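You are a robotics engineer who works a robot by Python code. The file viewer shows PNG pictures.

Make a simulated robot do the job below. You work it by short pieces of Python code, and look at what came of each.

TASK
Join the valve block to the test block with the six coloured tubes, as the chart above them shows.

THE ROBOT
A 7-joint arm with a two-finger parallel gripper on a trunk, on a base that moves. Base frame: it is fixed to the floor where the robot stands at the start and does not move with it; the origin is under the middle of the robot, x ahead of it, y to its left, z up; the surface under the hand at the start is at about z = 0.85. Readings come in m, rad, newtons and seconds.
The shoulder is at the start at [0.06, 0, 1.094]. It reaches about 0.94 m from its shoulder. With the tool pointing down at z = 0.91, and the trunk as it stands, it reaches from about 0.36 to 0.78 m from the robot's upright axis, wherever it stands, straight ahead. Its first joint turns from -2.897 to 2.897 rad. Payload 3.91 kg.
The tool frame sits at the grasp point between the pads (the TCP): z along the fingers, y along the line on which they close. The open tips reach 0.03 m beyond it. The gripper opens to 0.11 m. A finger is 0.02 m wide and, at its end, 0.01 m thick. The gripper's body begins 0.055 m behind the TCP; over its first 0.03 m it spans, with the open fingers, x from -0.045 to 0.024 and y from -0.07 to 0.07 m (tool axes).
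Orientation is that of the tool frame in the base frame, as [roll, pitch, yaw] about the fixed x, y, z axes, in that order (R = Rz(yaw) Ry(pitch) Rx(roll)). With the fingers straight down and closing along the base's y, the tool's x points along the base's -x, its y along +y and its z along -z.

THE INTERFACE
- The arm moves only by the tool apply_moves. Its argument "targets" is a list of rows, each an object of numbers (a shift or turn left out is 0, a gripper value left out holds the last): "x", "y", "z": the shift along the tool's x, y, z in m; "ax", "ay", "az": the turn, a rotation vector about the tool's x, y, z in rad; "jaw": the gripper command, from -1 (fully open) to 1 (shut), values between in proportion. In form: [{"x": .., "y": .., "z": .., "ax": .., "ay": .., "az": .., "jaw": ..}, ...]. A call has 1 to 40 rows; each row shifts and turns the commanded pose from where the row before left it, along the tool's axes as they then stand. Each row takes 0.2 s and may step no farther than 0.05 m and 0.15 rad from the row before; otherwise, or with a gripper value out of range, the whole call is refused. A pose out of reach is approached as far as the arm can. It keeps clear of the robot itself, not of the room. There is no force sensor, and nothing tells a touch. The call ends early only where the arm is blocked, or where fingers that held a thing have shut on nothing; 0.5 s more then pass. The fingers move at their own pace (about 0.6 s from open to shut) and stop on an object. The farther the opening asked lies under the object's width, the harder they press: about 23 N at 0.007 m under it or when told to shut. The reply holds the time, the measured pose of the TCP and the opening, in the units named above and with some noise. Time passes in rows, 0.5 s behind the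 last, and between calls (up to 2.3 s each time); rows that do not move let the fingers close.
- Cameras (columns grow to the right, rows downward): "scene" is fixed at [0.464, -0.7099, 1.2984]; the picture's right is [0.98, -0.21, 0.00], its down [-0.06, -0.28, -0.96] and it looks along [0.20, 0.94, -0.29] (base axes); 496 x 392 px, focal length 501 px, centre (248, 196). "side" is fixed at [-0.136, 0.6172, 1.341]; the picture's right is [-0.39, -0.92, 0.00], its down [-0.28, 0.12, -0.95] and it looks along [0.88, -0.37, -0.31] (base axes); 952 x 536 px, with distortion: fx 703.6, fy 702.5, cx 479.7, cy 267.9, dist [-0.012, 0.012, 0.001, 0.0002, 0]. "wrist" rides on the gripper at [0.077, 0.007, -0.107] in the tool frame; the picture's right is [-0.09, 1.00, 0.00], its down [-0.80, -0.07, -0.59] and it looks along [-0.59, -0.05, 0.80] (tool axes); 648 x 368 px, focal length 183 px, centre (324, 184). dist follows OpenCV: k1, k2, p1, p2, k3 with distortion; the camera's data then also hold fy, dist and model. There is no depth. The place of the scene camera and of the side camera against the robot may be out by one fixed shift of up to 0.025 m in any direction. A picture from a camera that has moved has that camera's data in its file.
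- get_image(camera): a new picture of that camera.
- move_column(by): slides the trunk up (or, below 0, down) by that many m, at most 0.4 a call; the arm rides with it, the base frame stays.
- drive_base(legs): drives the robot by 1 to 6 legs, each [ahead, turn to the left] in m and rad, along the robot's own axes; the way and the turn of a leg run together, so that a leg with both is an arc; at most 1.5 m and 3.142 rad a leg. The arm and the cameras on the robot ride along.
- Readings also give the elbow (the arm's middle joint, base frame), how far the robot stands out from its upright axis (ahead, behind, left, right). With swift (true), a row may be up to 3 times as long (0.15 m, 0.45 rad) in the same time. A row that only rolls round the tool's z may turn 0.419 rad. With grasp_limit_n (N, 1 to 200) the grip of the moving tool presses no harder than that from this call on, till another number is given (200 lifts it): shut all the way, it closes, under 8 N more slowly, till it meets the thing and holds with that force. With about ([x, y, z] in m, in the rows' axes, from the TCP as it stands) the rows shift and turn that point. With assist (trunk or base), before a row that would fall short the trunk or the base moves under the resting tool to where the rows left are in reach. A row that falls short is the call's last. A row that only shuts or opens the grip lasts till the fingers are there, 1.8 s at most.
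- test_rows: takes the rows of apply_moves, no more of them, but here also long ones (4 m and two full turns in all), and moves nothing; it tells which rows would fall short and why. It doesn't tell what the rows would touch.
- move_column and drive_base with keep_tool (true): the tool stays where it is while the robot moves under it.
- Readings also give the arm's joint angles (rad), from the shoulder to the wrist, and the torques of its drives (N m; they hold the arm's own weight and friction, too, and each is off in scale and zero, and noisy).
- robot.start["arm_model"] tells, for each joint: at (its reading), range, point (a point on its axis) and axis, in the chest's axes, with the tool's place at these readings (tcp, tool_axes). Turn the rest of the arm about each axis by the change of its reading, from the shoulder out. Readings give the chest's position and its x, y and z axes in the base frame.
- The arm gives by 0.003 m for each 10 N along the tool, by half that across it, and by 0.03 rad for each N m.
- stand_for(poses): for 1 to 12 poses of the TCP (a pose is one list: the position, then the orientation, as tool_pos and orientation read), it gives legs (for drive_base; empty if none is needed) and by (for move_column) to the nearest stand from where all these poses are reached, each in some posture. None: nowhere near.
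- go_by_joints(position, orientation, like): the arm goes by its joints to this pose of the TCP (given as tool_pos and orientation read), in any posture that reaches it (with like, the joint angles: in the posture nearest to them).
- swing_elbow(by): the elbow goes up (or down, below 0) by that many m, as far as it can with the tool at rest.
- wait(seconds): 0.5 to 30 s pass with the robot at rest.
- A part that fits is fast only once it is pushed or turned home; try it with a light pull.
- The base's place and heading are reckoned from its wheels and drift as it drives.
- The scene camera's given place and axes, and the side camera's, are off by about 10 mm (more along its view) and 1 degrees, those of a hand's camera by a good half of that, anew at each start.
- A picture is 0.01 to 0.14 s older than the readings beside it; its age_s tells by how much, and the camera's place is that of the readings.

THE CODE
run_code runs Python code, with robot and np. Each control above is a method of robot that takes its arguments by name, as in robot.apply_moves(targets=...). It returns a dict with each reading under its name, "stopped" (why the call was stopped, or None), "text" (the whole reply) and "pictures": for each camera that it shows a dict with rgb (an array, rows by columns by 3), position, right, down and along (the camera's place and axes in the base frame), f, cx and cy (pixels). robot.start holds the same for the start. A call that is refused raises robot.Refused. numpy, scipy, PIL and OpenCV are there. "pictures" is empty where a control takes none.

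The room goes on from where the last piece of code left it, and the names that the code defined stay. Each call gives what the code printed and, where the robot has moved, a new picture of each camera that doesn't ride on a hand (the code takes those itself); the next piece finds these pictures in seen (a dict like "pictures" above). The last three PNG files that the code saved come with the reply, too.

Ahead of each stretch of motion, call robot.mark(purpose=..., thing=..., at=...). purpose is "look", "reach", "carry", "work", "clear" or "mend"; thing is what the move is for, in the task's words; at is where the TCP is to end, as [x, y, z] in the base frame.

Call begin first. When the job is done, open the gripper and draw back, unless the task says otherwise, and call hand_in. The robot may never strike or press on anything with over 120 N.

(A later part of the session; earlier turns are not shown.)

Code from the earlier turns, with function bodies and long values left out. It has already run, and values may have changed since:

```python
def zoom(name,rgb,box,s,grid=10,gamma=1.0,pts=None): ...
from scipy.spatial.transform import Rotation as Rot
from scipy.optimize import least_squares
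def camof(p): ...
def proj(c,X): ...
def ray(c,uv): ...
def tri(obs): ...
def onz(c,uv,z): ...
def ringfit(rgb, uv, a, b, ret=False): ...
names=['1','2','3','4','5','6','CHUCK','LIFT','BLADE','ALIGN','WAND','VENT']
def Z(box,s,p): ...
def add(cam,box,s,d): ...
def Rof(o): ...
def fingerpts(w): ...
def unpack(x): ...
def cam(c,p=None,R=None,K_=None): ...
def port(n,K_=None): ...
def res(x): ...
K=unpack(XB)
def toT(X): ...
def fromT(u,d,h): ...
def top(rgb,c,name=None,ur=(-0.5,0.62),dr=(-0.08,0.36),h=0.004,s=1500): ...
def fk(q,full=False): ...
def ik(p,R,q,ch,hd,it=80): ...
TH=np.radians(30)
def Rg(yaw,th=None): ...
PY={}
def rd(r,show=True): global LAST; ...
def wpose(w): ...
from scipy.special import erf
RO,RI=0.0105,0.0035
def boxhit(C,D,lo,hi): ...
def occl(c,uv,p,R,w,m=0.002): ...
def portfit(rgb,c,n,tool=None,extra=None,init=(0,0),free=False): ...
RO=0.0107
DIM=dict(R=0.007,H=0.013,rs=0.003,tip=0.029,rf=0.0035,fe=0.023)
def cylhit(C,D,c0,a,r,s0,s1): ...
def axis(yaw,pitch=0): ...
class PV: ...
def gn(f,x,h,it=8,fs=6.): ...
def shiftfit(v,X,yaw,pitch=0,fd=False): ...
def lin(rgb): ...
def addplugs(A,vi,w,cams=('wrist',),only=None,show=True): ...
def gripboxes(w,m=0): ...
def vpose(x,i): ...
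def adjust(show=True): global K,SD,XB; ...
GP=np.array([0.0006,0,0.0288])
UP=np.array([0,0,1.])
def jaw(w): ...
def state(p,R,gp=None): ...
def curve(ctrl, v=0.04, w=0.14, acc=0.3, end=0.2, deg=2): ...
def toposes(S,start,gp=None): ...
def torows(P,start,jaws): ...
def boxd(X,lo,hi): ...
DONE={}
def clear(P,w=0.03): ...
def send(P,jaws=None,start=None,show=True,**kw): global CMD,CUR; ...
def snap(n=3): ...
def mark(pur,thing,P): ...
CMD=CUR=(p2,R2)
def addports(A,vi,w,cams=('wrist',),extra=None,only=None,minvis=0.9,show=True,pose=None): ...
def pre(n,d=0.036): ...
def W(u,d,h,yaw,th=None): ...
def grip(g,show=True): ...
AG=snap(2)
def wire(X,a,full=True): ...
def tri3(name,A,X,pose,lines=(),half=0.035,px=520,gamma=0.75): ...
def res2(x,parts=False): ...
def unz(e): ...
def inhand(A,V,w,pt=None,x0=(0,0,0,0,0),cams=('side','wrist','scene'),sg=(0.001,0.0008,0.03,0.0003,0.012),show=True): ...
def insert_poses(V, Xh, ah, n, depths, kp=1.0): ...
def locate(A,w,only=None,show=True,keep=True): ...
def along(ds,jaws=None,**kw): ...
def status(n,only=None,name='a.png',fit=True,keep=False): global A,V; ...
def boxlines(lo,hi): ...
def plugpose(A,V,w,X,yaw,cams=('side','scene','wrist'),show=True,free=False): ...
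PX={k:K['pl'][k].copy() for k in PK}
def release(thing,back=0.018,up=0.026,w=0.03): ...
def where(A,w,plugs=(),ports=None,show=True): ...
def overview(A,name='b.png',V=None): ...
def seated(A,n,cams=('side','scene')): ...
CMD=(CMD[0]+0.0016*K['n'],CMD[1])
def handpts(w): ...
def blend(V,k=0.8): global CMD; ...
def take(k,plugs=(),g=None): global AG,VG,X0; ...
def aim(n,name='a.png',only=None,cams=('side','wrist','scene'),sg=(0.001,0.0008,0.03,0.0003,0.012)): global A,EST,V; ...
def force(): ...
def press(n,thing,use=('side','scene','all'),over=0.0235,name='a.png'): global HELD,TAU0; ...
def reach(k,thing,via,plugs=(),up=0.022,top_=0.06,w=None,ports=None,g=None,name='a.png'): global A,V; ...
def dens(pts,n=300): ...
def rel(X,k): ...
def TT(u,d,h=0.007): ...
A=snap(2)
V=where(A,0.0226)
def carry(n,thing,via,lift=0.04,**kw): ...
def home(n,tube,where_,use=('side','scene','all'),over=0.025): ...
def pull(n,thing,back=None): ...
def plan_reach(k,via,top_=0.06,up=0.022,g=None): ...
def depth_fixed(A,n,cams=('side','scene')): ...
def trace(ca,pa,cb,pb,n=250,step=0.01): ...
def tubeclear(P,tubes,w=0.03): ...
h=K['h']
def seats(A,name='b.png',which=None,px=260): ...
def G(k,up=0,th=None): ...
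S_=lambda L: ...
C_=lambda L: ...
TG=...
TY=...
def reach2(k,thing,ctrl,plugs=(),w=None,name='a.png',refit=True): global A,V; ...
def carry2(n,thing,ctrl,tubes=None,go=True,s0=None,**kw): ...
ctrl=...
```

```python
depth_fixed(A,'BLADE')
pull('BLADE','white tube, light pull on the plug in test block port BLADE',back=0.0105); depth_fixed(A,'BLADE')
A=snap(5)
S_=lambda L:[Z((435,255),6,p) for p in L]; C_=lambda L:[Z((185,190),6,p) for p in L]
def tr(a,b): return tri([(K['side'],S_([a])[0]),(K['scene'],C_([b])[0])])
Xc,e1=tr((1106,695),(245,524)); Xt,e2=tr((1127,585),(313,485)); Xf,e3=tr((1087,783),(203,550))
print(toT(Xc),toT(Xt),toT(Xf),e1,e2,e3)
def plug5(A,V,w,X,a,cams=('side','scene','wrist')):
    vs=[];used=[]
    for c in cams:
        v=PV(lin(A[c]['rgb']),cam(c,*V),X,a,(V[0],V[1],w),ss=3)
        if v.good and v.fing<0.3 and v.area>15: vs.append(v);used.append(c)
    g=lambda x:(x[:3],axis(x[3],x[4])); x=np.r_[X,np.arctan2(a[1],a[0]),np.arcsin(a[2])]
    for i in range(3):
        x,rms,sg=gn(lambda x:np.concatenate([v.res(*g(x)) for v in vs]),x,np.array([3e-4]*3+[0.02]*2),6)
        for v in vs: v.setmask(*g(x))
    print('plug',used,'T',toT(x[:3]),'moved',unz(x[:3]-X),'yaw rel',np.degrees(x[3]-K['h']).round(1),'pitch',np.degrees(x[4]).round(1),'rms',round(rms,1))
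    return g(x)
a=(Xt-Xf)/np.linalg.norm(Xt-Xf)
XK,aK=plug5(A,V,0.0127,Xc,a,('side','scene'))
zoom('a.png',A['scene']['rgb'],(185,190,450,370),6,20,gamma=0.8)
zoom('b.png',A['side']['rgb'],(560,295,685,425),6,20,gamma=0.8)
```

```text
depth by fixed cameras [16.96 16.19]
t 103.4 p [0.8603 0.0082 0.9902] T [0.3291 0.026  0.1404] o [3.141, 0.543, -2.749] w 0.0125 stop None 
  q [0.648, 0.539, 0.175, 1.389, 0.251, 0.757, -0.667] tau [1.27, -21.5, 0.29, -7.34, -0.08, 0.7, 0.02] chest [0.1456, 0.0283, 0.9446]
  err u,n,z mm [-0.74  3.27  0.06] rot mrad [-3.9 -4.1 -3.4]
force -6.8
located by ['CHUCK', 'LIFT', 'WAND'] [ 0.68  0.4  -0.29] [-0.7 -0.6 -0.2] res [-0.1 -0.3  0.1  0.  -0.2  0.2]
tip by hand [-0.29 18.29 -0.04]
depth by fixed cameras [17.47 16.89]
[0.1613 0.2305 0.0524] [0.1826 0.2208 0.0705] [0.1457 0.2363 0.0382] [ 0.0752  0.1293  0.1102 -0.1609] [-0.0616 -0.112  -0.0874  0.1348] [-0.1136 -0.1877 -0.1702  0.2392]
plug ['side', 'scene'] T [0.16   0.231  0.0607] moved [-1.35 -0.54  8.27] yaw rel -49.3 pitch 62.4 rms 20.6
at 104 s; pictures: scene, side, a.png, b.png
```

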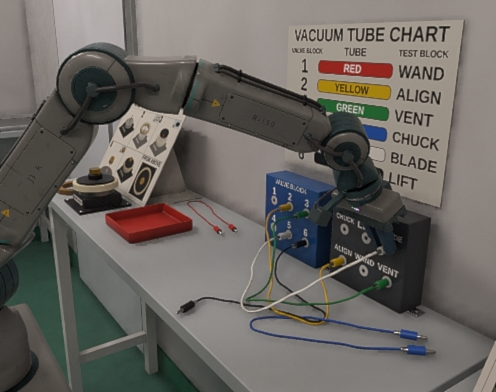

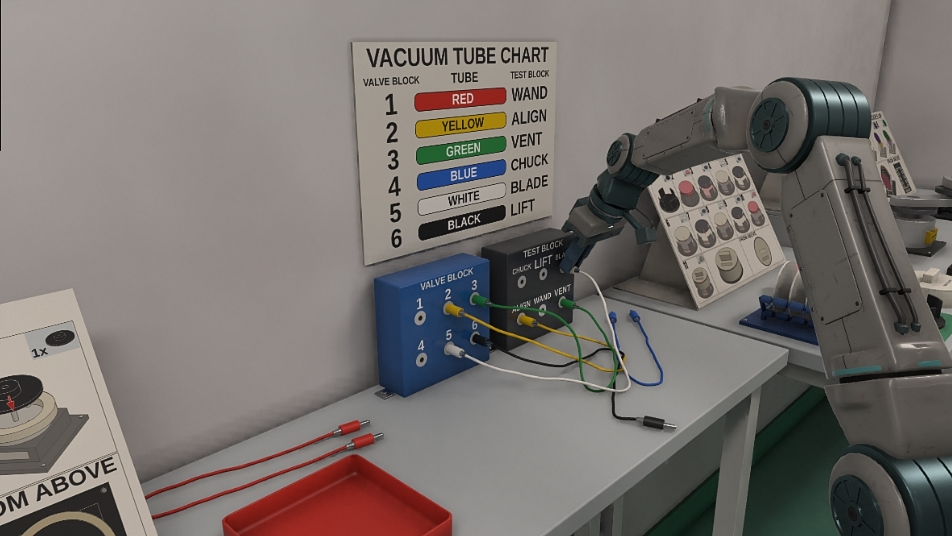

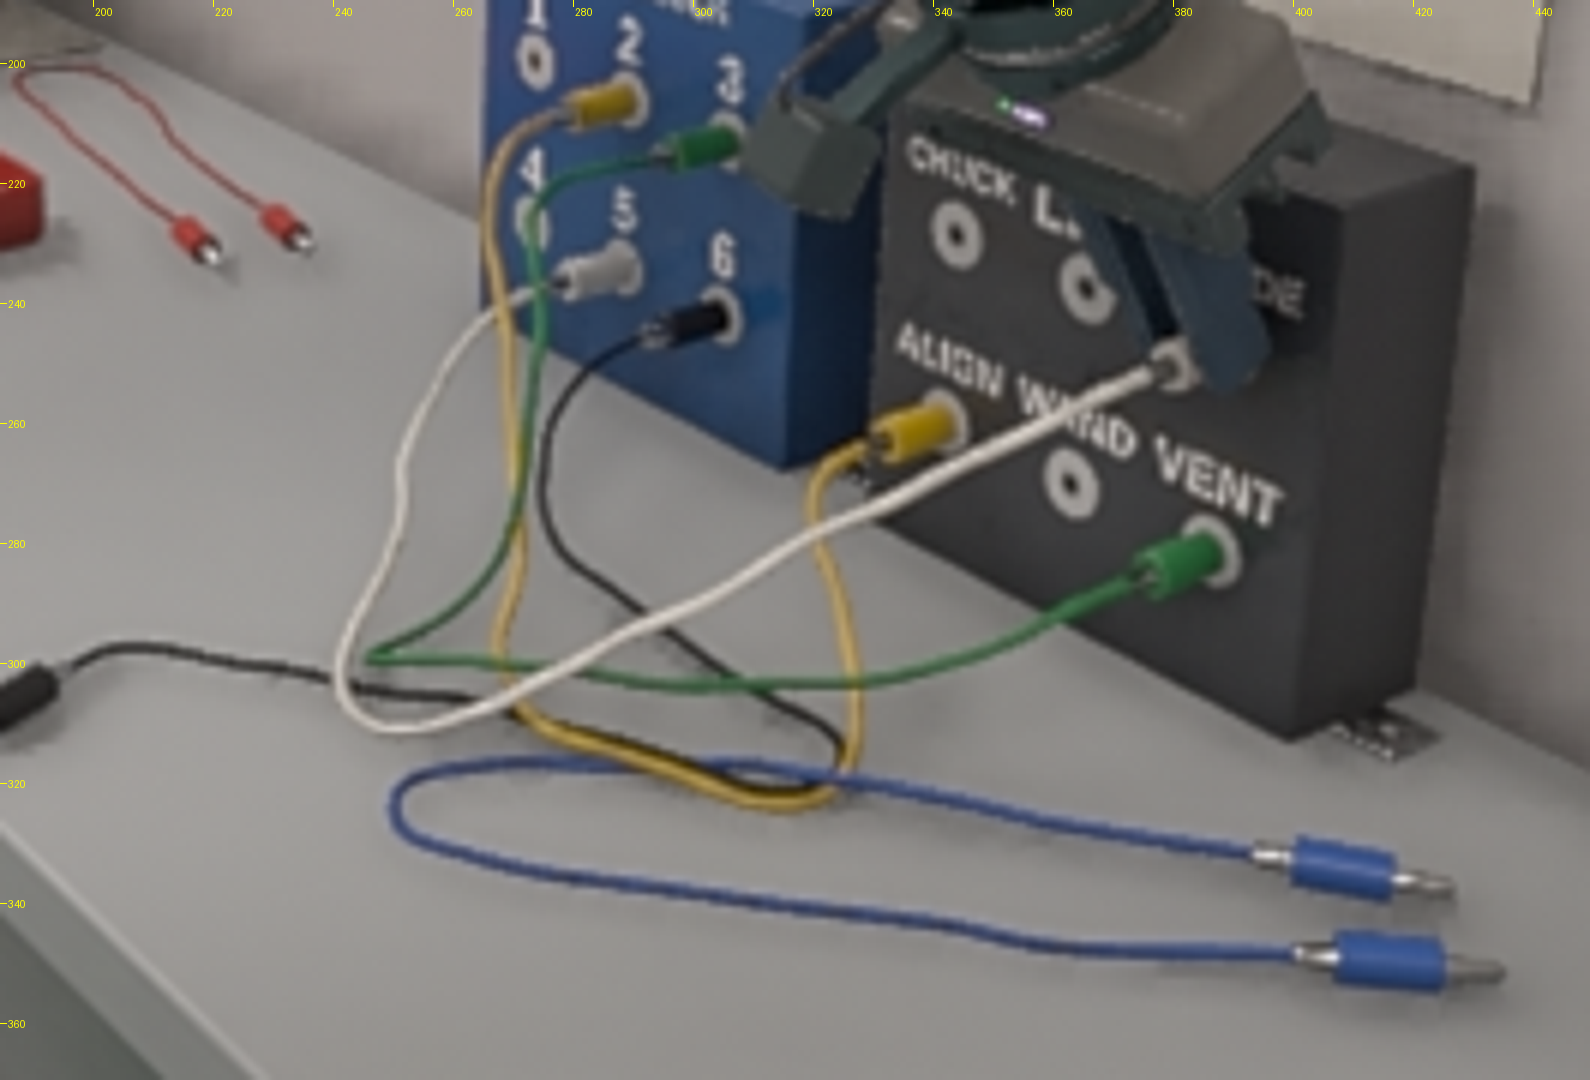

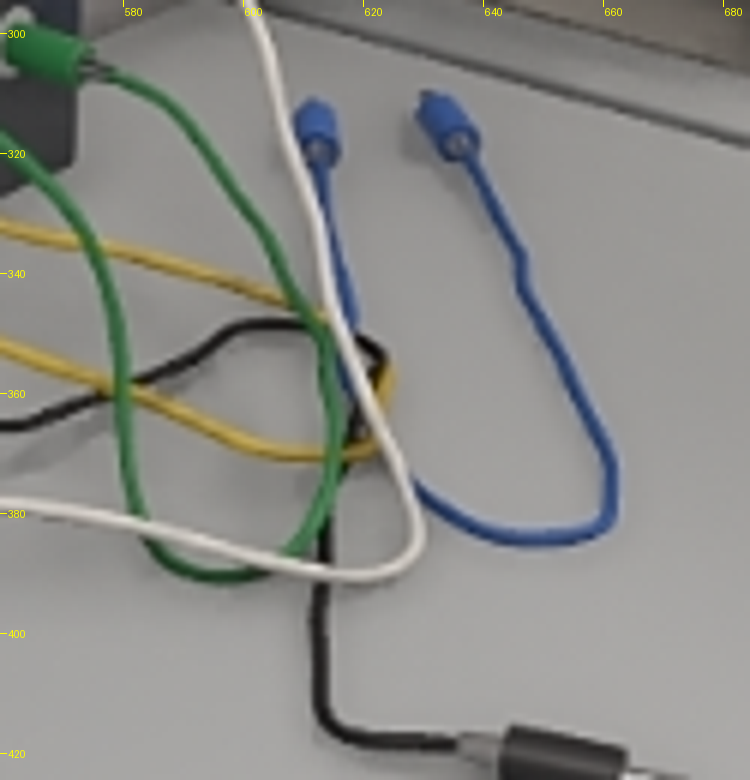

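```python
DONE['BLADE']='white'
S2=lambda L:[Z((560,295),6,p) for p in L]
def tr2(a,b): return tri([(K['side'],S2([a])[0]),(K['scene'],C_([b])[0])])[0]
PX['Bl'],PY['Bl']=plugpose(A,V,0.0127,tr2((317,133),(1343,868)),h-np.radians(58),('side','scene'))
PX['Br'],PY['Br']=plugpose(A,V,0.0127,tr2((448,127),(1388,961)),h-np.radians(48),('side','scene'))
PX['Kn'],PY['Kn']=plugpose(A,V,0.0127,tr2((563,763),(12,700)),h-np.radians(160),('side','scene'))
print({k:np.degrees(PY[k]-h).round(1) for k in ['Bl','Br','Kn']})
TW=trace(K['side'],S_([(868,95),(920,117),(970,168)])+S2([(258,15),(280,110),(312,210),(330,310),(372,400),(405,470),(420,530),(395,567),(345,574),(250,562),(130,527),(0,502)]),
 K['scene'],C_([(1150,372),(1050,418),(940,472),(820,530),(720,590),(600,645),(500,700),(400,730),(350,705),(343,655),(390,550),(403,470),(440,375)]))
print(toT(TW)[:24:2])
for dy in (0,10,20):
    g=G('Bl')+[0,0,0,np.radians(dy),0]; P=toposes([g+[0,0,u,0,0] for u in (0.08,0.06,0.04,0.02,0)],CMD); P=[(s[:3]-Rg(s[3])@GP,Rg(s[3])) for s in [g+[0,0,u,0,0] for u in (0.08,0.06,0.04,0.02,0)]]; clear(P); tubeclear(P,dict(w=TW))
overview(A)
```

```text
plug ['side', 'scene'] T [0.4207 0.0479 0.0064] moved [ 0.01 -0.16  0.  ] yaw -29.8 pitch [] rms 11.9
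plug ['side', 'scene'] T [0.454  0.0728 0.0064] moved [-0.31 -0.13  0.  ] yaw -21.5 pitch [] rms 6.0
plug ['side', 'scene'] T [0.1435 0.2991 0.0064] moved [0.56 0.58 0.  ] yaw -138.1 pitch [] rms 8.3
{'Bl': np.float64(-52.2), 'Br': np.float64(-44.0), 'Kn': np.float64(-160.6)}
[[0.3305 0.038  0.115 ]
 [0.3287 0.0576 0.1116]
 [0.3228 0.0753 0.1047]
 [0.3141 0.0908 0.0956]
 [0.3032 0.1044 0.0857]
 [0.292  0.117  0.075 ]
 [0.2824 0.1304 0.0637]
 [0.2726 0.1435 0.0522]
 [0.2606 0.1556 0.0418]
 [0.25   0.1694 0.0319]
 [0.2418 0.1849 0.0223]
 [0.2332 0.2    0.0126]]
5 rows; clear {'block': (0.0143, 4), 'BLADE': (-0.0007, 2), 'table': (0.0017, 4), 'VENT': (0.0117, 4)} qend [ 0.51  0.67 -0.01  1.48 -0.37  0.53  0.66] qmax [0.52 0.67 0.06 1.48 0.37 0.7  0.66 0.  ]
w [31, 12, 0, -6, -6]
5 rows; clear {'block': (0.0235, 4), 'BLADE': (0.0083, 2), 'table': (0.0017, 4), 'VENT': (0.0182, 4)} qend [ 0.55  0.65 -0.01  1.51 -0.18  0.47  0.32] qmax [0.55 0.65 0.04 1.51 0.18 0.65 0.32 0.  ]
w [33, 14, 3, -2, -4]
5 rows; clear {'block': (0.0339, 4), 'BLADE': (0.0161, 4), 'table': (0.0017, 4), 'VENT': (0.0275, 4)} qend [ 0.59  0.65 -0.    1.52  0.04  0.45 -0.06] qmax [0.59 0.65 0.02 1.52 0.05 0.64 0.06 0.  ]
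w [37, 20, 9, 8, 7]
at 104 s; pictures: b.png
```

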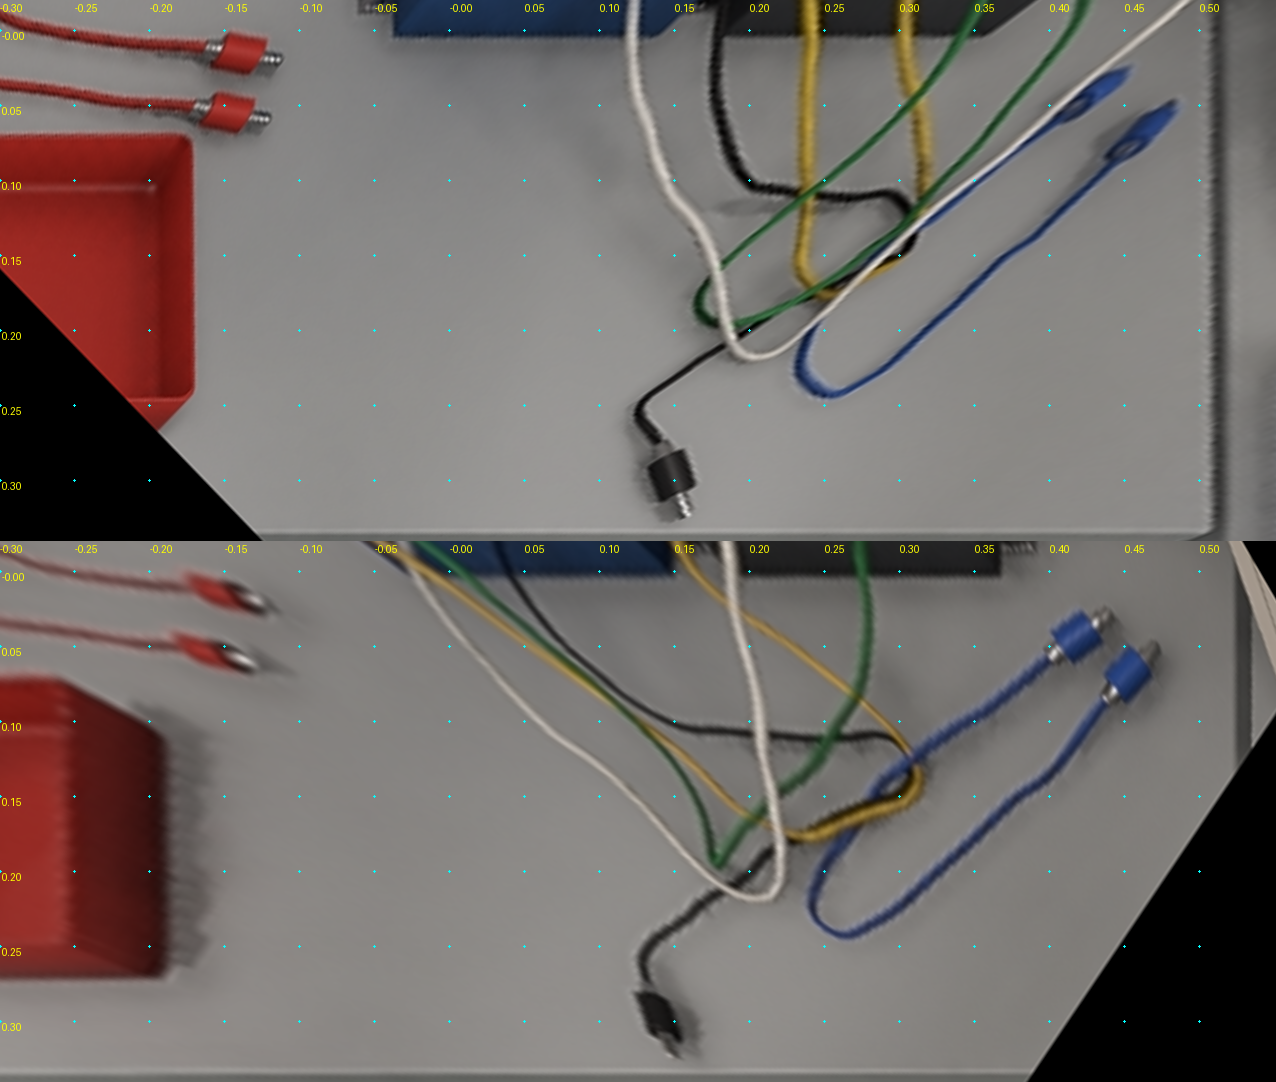

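```python
g=G('Bl'); g[3]=h-np.radians(41); lat=np.cross(UP,axis(g[3]))
ctrl=[W(0.40,0.06,0.135,h-0.3),g+np.r_[-0.022*lat+0.055*UP,0,0],g+np.r_[-0.002*lat+0.02*UP,0,0]]
s1=state(*CMD)+np.r_[-0.018*K['n']+0.026*UP,0,0]
P=toposes(np.r_[[s1],curve([s1]+ctrl),[g]],CMD); clear(P); tubeclear(P,dict(w=TW))
release('white tube, plug in BLADE')
reach2('Bl','blue tube, first plug',ctrl,['Br']); print(np.degrees(PY['Bl']-h))
for n in DONE: seated(A,n)
```

```text
11 rows; clear {'block': (0.0236, 0), 'BLADE': (0.0094, 10), 'table': (0.0017, 10), 'VENT': (0.0192, 10)} qend [ 0.55  0.65 -0.01  1.51 -0.15  0.46  0.27] qmax [0.61 0.65 0.01 1.51 0.37 0.82 0.75 0.  ]
w [23, 20, 16, 23, 43, 51, 33, 15, 6, 1, -4]
  err u,n,z mm [0.09 1.65 0.96] rot mrad [-6.9  1.9 -0.5]
9 rows; clear {'block': (0.0259, 0), 'BLADE': (0.0116, 8), 'table': (0.0217, 8), 'VENT': (0.0362, 8)} qend [ 0.55  0.63 -0.01  1.49 -0.14  0.51  0.25] qmax [0.61 0.63 0.01 1.49 0.36 0.81 0.72 0.  ]
t 107.8 p [ 0.8609 -0.0815  0.9043] T [0.4122 0.0597 0.0545] o [3.137, 0.521, 2.818] w 0.0302 stop None 
  q [0.419, 0.634, -0.211, 1.489, 0.11, 0.513, 0.07] tau [0.91, -20.83, -0.85, -8.5, -0.04, -0.73, 0.02] chest [0.1448, 0.0279, 0.9442]
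  err u,n,z mm [-0.92 -0.02  2.06] rot mrad [-4.4  2.6  0.3]
located by ['Bl', 'Br'] [ 0.42 -0.04 -0.09] [-0.2 -0.   0.1] res [-1.4 -0.2  1.   0.3] V-CMD [-0.5  -0.05  1.97]
off [-0.63 -0.02  1.94]
plug ['side', 'scene', 'wrist'] T [0.4202 0.048  0.0071] moved [-0.54 -0.06  0.73] yaw -30.1 pitch [-2.] rms 7.3
plug ['side', 'scene', 'wrist'] T [0.4207 0.0477 0.0064] moved [-0.06  0.19  0.  ] yaw -30.0 pitch [] rms 7.6
-52.45875761155646
seat 5 W [('side', [0.1, -0.5]), ('scene', [-0.4, -0.2])]
seat ALIGN Y [('side', [-1.1, -0.5]), ('scene', [1.4, -1.4])]
seat 6 K [('side', [-0.2, -0.5]), ('scene', [-0.6, -0.8])]
seat 2 yellow [('side', [-0.3, -0.7]), ('scene', [-1.2, -0.5])]
seat VENT green [('side', [-0.3, -0.5])]
seat 3 green [('side', [-0.1, -0.7]), ('scene', [-0.2, -0.9])]
seat BLADE white [('side', [-0.3, -0.8])]
at 108 s; pictures: scene, side, a.png
```

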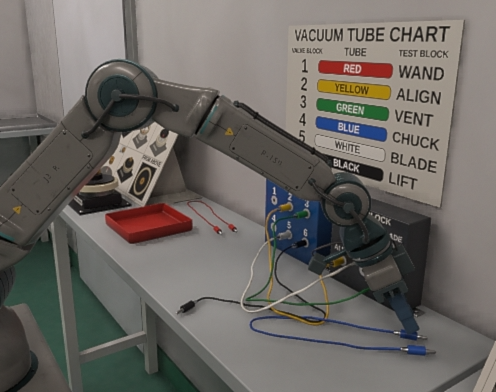

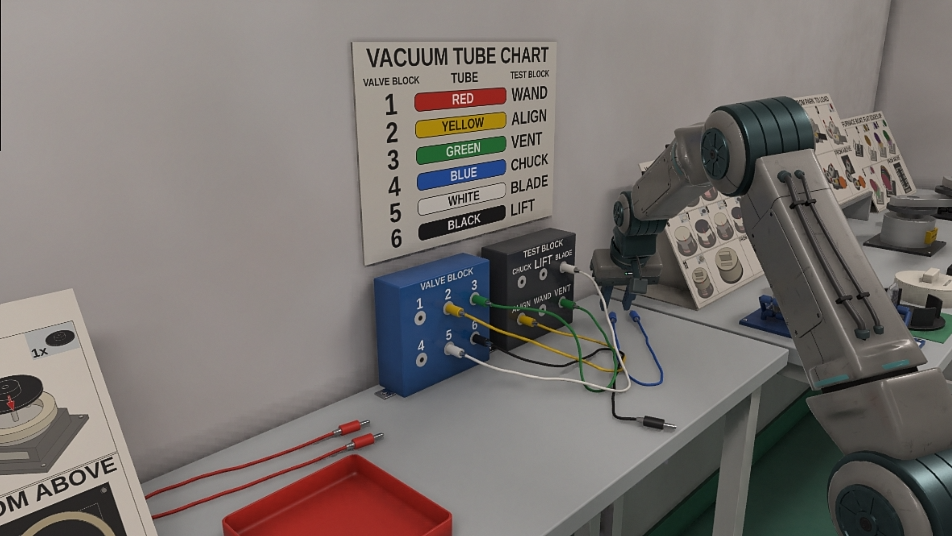

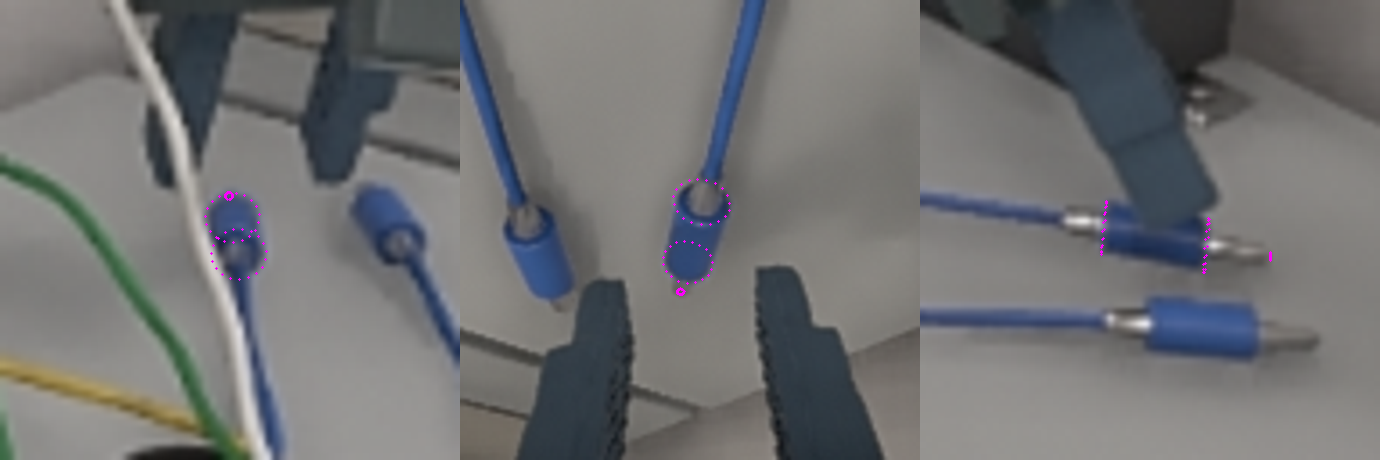

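```python
g=G('Bl'); g[3]=h-np.radians(41)
ok=take('Bl',['Br'],g)
tri3('c.png',AG,PX['Bl'],VG,half=0.04,px=300)
if ok and LAST['width']<0.0133:
    ctrl=[W(0.435,0.062,0.06,g[3]),W(0.40,0.08,0.26,h-0.4),W(0.22,0.12,0.33,h+0.2),W(0.01,0.13,0.21,h+0.4),W(-0.005,0.085,0.06,h+0.1)]
    carry2('4','blue tube, first plug to valve block port 4',ctrl,dict(w=TW)); aim('4'); overview(A)
```

```text
t 109.3 p [ 0.862  -0.0795  0.8815] T [0.4108 0.0579 0.0317] o [-3.137, 0.523, 2.822] w 0.0127 stop None 
  q [0.414, 0.665, -0.215, 1.504, 0.108, 0.468, 0.073] tau [-0.75, -20.55, -1.61, -7.82, -0.09, -0.58, 0.09] chest [0.1448, 0.0278, 0.9442]
  err u,n,z mm [-0.77  0.26 -0.74] rot mrad [ 2.8  0.6 -3.1]
located by ['Br'] [ 0.56 -0.26  0.63] [-0.3 -0.  -0. ] res [-0.4  0.5] V-CMD [-0.22  0.   -0.11]
grasp offset [ 0.1656 -0.7081  0.0289]
25 rows; clear {'block': (0.0268, 24), 'table': (0.0128, 0), 'VENT': (0.0297, 0), 'BLADE': (0.0132, 0), '5': (0.031, 24), '2': (0.0214, 24)} qend [-0.1   0.36 -0.01  1.87 -0.1   0.39  0.16] qmax [0.62 0.64 0.04 1.99 0.33 1.17 0.7  0.  ]
w [1, 10, 30, 67, 78, 95, 117, 140, 162, 180, 194, 208, 220, 231, 240, 234, 217, 202, 186, 169, 154, 137, 128, 129, 130]
t 114.7 p [0.7136 0.3035 0.9235] T [0.0001 0.0486 0.0737] o [-3.141, 0.521, -2.753] w 0.0127 stop None 
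  q [-0.021, 0.367, 0.082, 1.864, -0.185, 0.401, 0.237] tau [0.17, -16.3, 0.72, -7.78, 0.02, -0.78, -0.02] chest [0.1449, 0.0279, 0.9442]
  err u,n,z mm [ 0.13  1.45 -1.31] rot mrad [2.5 2.6 3.3]
located by ['CHUCK', 'LIFT', 'WAND'] [ 0.81  0.53 -0.29] [-0.5  1.3  0.8] res [-0.2  0.4  1.3 -2.3 -1.1  1.1]
V-CMD [ 0.94  1.98 -1.6 ]
in hand fwd,up,pitch,lat,yaw [-0.38 -0.91 -0.09 -0.08 -0.68] [0.34 0.19 0.46 0.18 0.37] 2.8
    ('side',) tip-port [ 1.52 -5.68 -2.32] pitch -0.3
in hand fwd,up,pitch,lat,yaw [ 0.35 -1.37 -1.15 -0.2  -0.25] [0.25 0.15 0.19 0.04 0.15] 3.2
    ('wrist',) tip-port [ 1.42 -4.96 -3.31] pitch -1.4
in hand fwd,up,pitch,lat,yaw [-0.26  0.24 -0.72  0.1   0.06] [0.37 0.21 0.72 0.18 0.42] 2.7
    ('scene',) tip-port [ 0.96 -5.55 -1.49] pitch -0.9
in hand fwd,up,pitch,lat,yaw [-1.1  -0.48 -1.61 -0.07 -0.25] [0.16 0.09 0.17 0.04 0.15] 3.1
    ('side', 'wrist', 'scene') tip-port [ 1.28 -6.41 -2.65] pitch -1.8
at 115 s; pictures: scene, side, c.png, a.png, b.png
```

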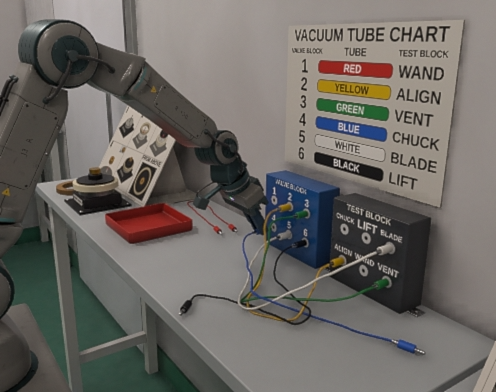

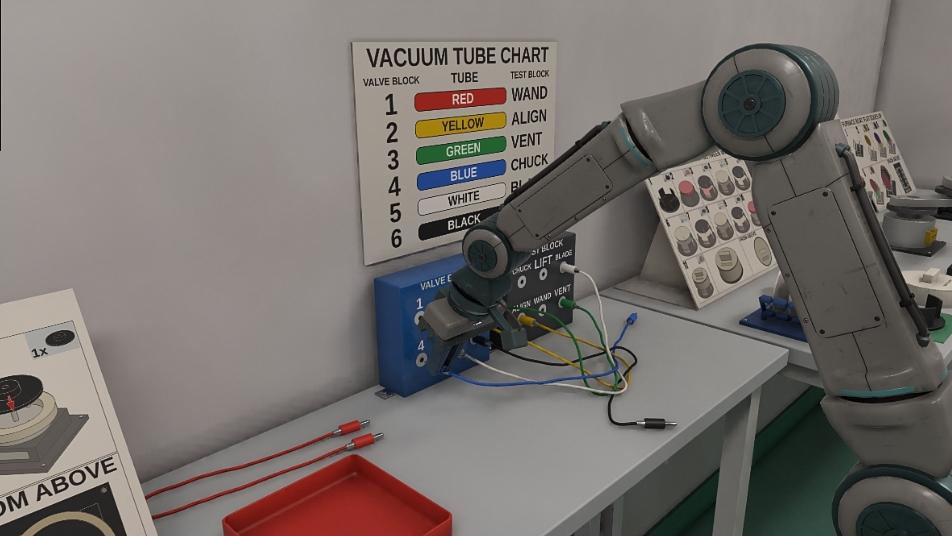

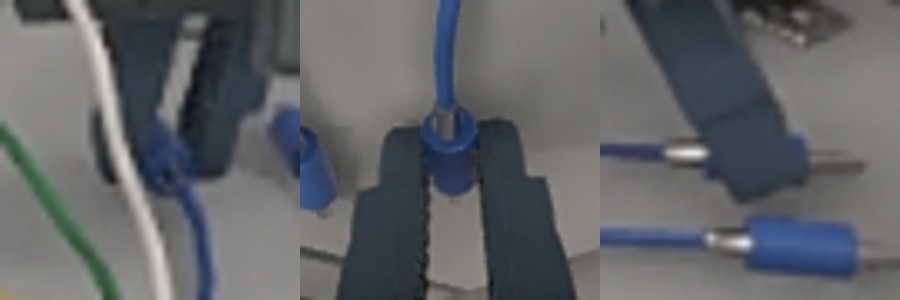

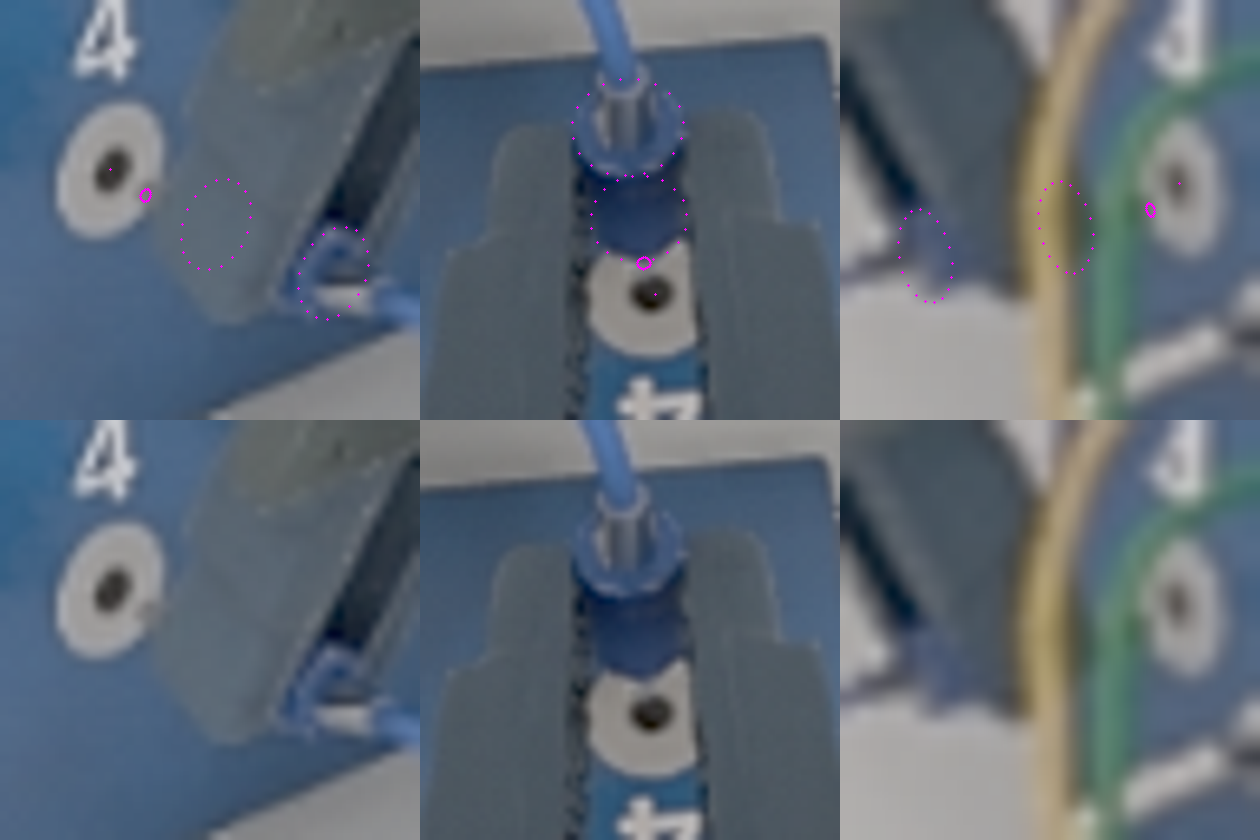

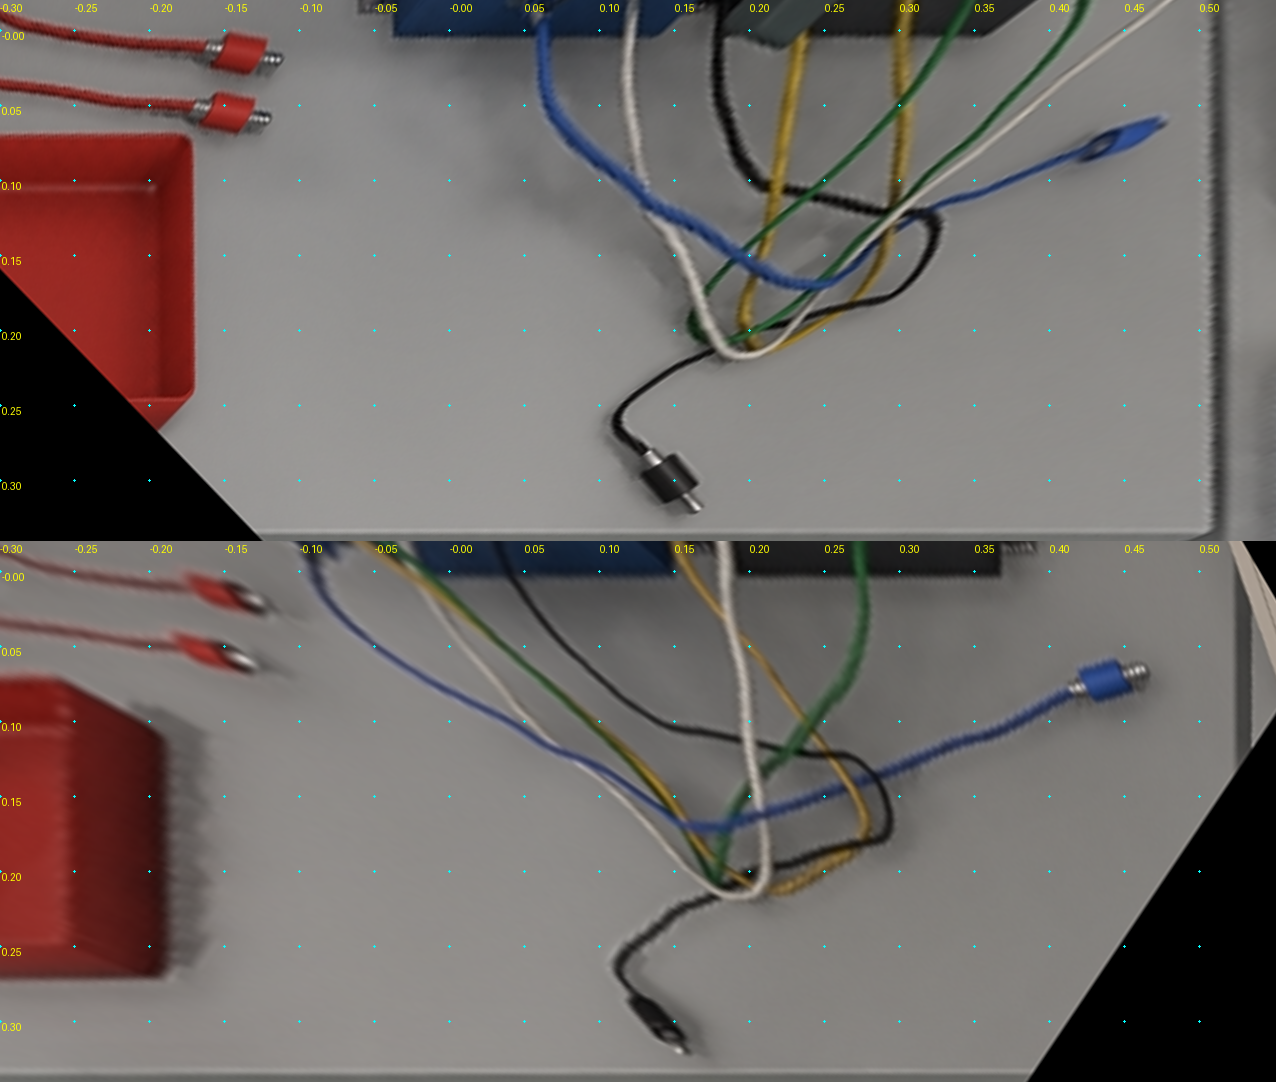

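```python
def holefit(A,n,pose):
    c=cam('wrist',*pose); X=port(n)-0.0004*K['n']; uv=proj(c,X); I=lin(A['wrist']['rgb'])@[.3,.59,.11]
    x0,y0=np.round(uv).astype(int); ys,xs=np.mgrid[y0-12:y0+14,x0-12:x0+13]; I=I[ys,xs]; UV=np.stack([xs,ys],-1).astype(float)
    p,R=pose; f_=R@np.array([-np.cos(TH),0,np.sin(TH)]); Xh=p+R@GP+X0[0]*f_+X0[1]*UP; D=ray(c,UV)
    ok=~np.isfinite(occl(c,UV,p,R,0.0137,m=0.0008))&~np.isfinite(cylhit(c['C'],D,Xh,f_,0.008,-.013,.015)[0])&~np.isfinite(cylhit(c['C'],D,Xh,f_,0.0032,0,.029)[0])
    def f(x):
        d=ray(c,UV-x);P=c['C']+d*(((X-c['C'])@K['n'])/(d@K['n']))[...,None]; r=np.linalg.norm(P-X,axis=-1)
        o=0.5*(1+erf((RO-r)/0.0008)); i=0.5*(1+erf((RI-r)/0.0008)); M=np.stack([1-o,o-i,i],-1)[ok]
        return M@np.linalg.lstsq(M,I[ok],rcond=None)[0]-I[ok]
    s=least_squares(f,[0.,0.],loss='soft_l1',f_scale=3); return X,uv+s.x
def locate(A,w,only=None,show=True,keep=True):
    p,R=CUR; L=lin(A['wrist']['rgb']); c=cam('wrist',p,R); obs=[]; Xs=p+R@GP
    tgt=min(names,key=lambda n:np.linalg.norm(port(n)-Xs))
    for n in names:
        if n==tgt:
            if (port(n)-Xs)@K['n']>0.031: obs.append((n+'*',)+holefit(A,n,CUR)+(0.15,))
        elif n not in DONE:
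            o=portfit(L,c,n,(p,R,w))
            if o and o['vis']>=0.9 and o['co'][1]>o['co'][0]*2.5+5 and np.abs(o['d']).max()<8: obs.append((n,port(n),o['uv'],0.15 if o['rms']<0.13*o['co'][1] else 0.6))
        elif np.linalg.norm(port(n)-Xs)<0.2:
            X=port(n)-0.013*K['n']-0.0003*UP; v=PV(L,c,X,K['n'],(p,R,w),n,ss=3)
            if v.good and v.fing<0.05 and v.area>30:
                d=X-c['C']; d/=np.linalg.norm(d); e1=np.cross(d,UP);e1/=np.linalg.norm(e1);e2=np.cross(d,e1); dim=dict(DIM,tip=0.0135,R=0.0067)
                x,rms,sg=gn(lambda x:v.res(X+x[0]*e1+x[1]*e2,K['n'],dim),[0,0],np.array([2e-4,2e-4]))
                obs.append((n+'p',X,proj(c,X+x[0]*e1+x[1]*e2),0.6))
    def f(x):
        c=cam('wrist',p+x[:3],Rot.from_rotvec(x[3:]).as_matrix()@R)
        return np.concatenate([(proj(c,X)-uv)/s for _,X,uv,s in obs]+[x/([0.0007]*3+[0.0012]*3)])
    s=least_squares(f,np.zeros(6),x_scale=1e-3,loss='soft_l1',f_scale=1.5)
    if show: print('located by',[(o[0],o[3]) for o in obs],unz(s.x[:3]),(s.x[3:]*1e3).round(1),'res',s.fun[:-6].round(1))
    return p+s.x[:3],Rot.from_rotvec(s.x[3:]).as_matrix()@R
aim('4',cams=('side','wrist'))
```

```text
located by [('4*', 0.15), ('5p', 0.6), ('6p', 0.6), ('CHUCK', 0.6), ('LIFT', 0.6), ('WAND', 0.15)] [ 0.22  0.17 -0.29] [-0.8 -0.1  0.5] res [-0.  -0.4  0.1  0.2 -0.3  0.3  0.1 -0.2  0.9 -1.2 -0.3  0.6]
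V-CMD [ 0.35  1.61 -1.6 ]
in hand fwd,up,pitch,lat,yaw [-0.42 -0.7   0.08 -0.12 -0.66] [0.26 0.19 0.44 0.17 0.37] 2.7
    ('side',) tip-port [ 0.99 -6.04 -1.96] pitch -0.1
in hand fwd,up,pitch,lat,yaw [ 0.08 -1.19 -1.53 -0.19 -0.36] [0.25 0.15 0.18 0.04 0.17] 3.1
    ('wrist',) tip-port [ 0.91 -5.56 -3.28] pitch -1.7
in hand fwd,up,pitch,lat,yaw [-0.7  -0.78 -1.39 -0.2  -0.38] [0.21 0.11 0.19 0.04 0.15] 3.0
    ('side', 'wrist') tip-port [ 0.93 -6.34 -2.78] pitch -1.6
at 115 s; pictures: a.png
```

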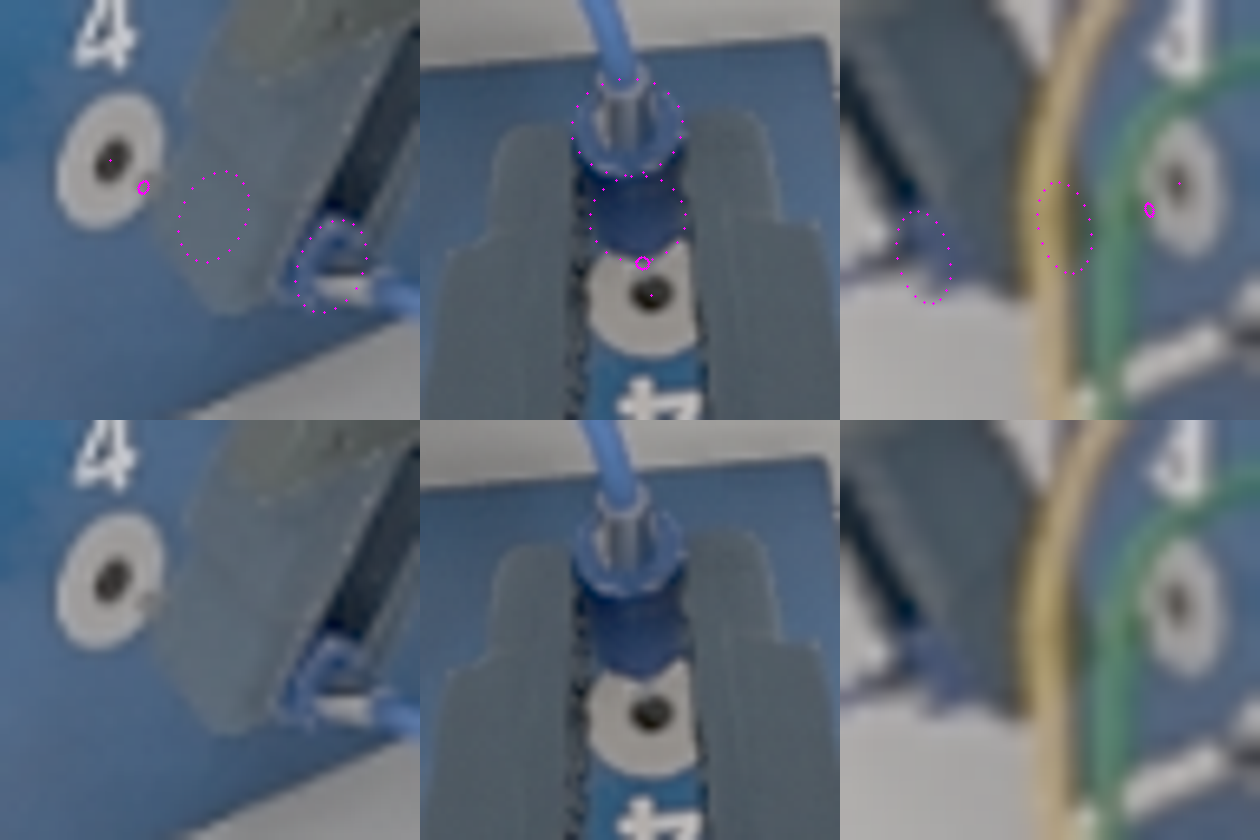

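```python
def home(n,tube,where_,use=('side','scene','all'),over=0.0245):
    t,f=press(n,'%s tube, press plug into %s'%(tube,where_),use,over,name=None)
    if 15.0<t[1]<18.5 and f>14:
        t2=pull(n,'%s tube, light pull on the plug in %s'%(tube,where_),back=float(np.clip((f+5)*0.00044,0.009,0.0135)))
        if t2[1]-t[1]>-0.9 and force()<-2: DONE[n]=tube; print('HOLDS',n)
clear(toposes([pre('4',0.013)],(CMD[0],Rg(h))),0.03)
home('4','blue','valve block port 4',('side','all'))
zoom('a.png',A['scene']['rgb'],(165,190,450,370),6,20,gamma=0.8)
zoom('b.png',A['side']['rgb'],(405,255,695,440),6,20,gamma=0.8)
```

```text
1 rows; clear {'block': (0.0037, 0), '5': (0.0215, 0), '2': (0.0082, 0)} qend [-0.07  0.41  0.01  1.79 -0.11  0.42  0.16] qmax [0.07 0.41 0.01 1.79 0.11 0.42 0.16 0.  ]
t 117.0 p [0.7344 0.3119 0.9251] T [0.0003 0.0262 0.0753] o [-3.136, 0.517, -2.738] w 0.0127 stop None 
  q [-0.014, 0.421, 0.091, 1.773, -0.18, 0.442, 0.213] tau [0.4, -18.96, 0.77, -15.91, -0.23, -4.86, 0.01] chest [0.1432, 0.0272, 0.9446]
  err u,n,z mm [ 0.4  -8.05  0.12] rot mrad [ 3.3 18.  -1.3]
force 20.8
located by [('5p', 0.6), ('6p', 0.6), ('CHUCK', 0.6), ('WAND', 0.15)] [-0.19  0.26  0.05] [-0.3 -0.  -0. ] res [ 0.2 -0.1  0.3  0.3  0.6 -1.1 -0.2  0.3]
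tip by hand [ 0.33 16.24 -0.59]
in hand fwd,up,pitch,lat,yaw [-1.09 -0.31 -0.44 -0.23 -0.62] [0.15 0.13 0.43 0.07 0.24] 4.3
tip by fit [ 0.46 15.71 -0.06]
t 117.7 p [0.7344 0.3125 0.9241] T [-0.0002  0.0259  0.0743] o [-3.139, 0.54, -2.738] w 0.0127 stop None 
  q [-0.019, 0.405, 0.084, 1.803, -0.187, 0.4, 0.222] tau [-0.09, -18.99, 0.76, -6.58, 0.17, 0.41, -0.01] chest [0.1454, 0.0274, 0.944]
  err u,n,z mm [-0.16  3.53 -0.88] rot mrad [ 0.3 -5.  -1.2]
force -5.3
located by [('5p', 0.6), ('6p', 0.6), ('CHUCK', 0.6), ('WAND', 0.15)] [ 0.52 -0.68  0.38] [-1.2 -0.1 -0.8] res [ 0.2 -0.4  0.2  0.1  1.5 -2.8 -0.6  0.5]
tip by hand [ 0.41 16.12 -0.3 ]
HOLDS 4
at 118 s; pictures: scene, side, a.png, b.png
```

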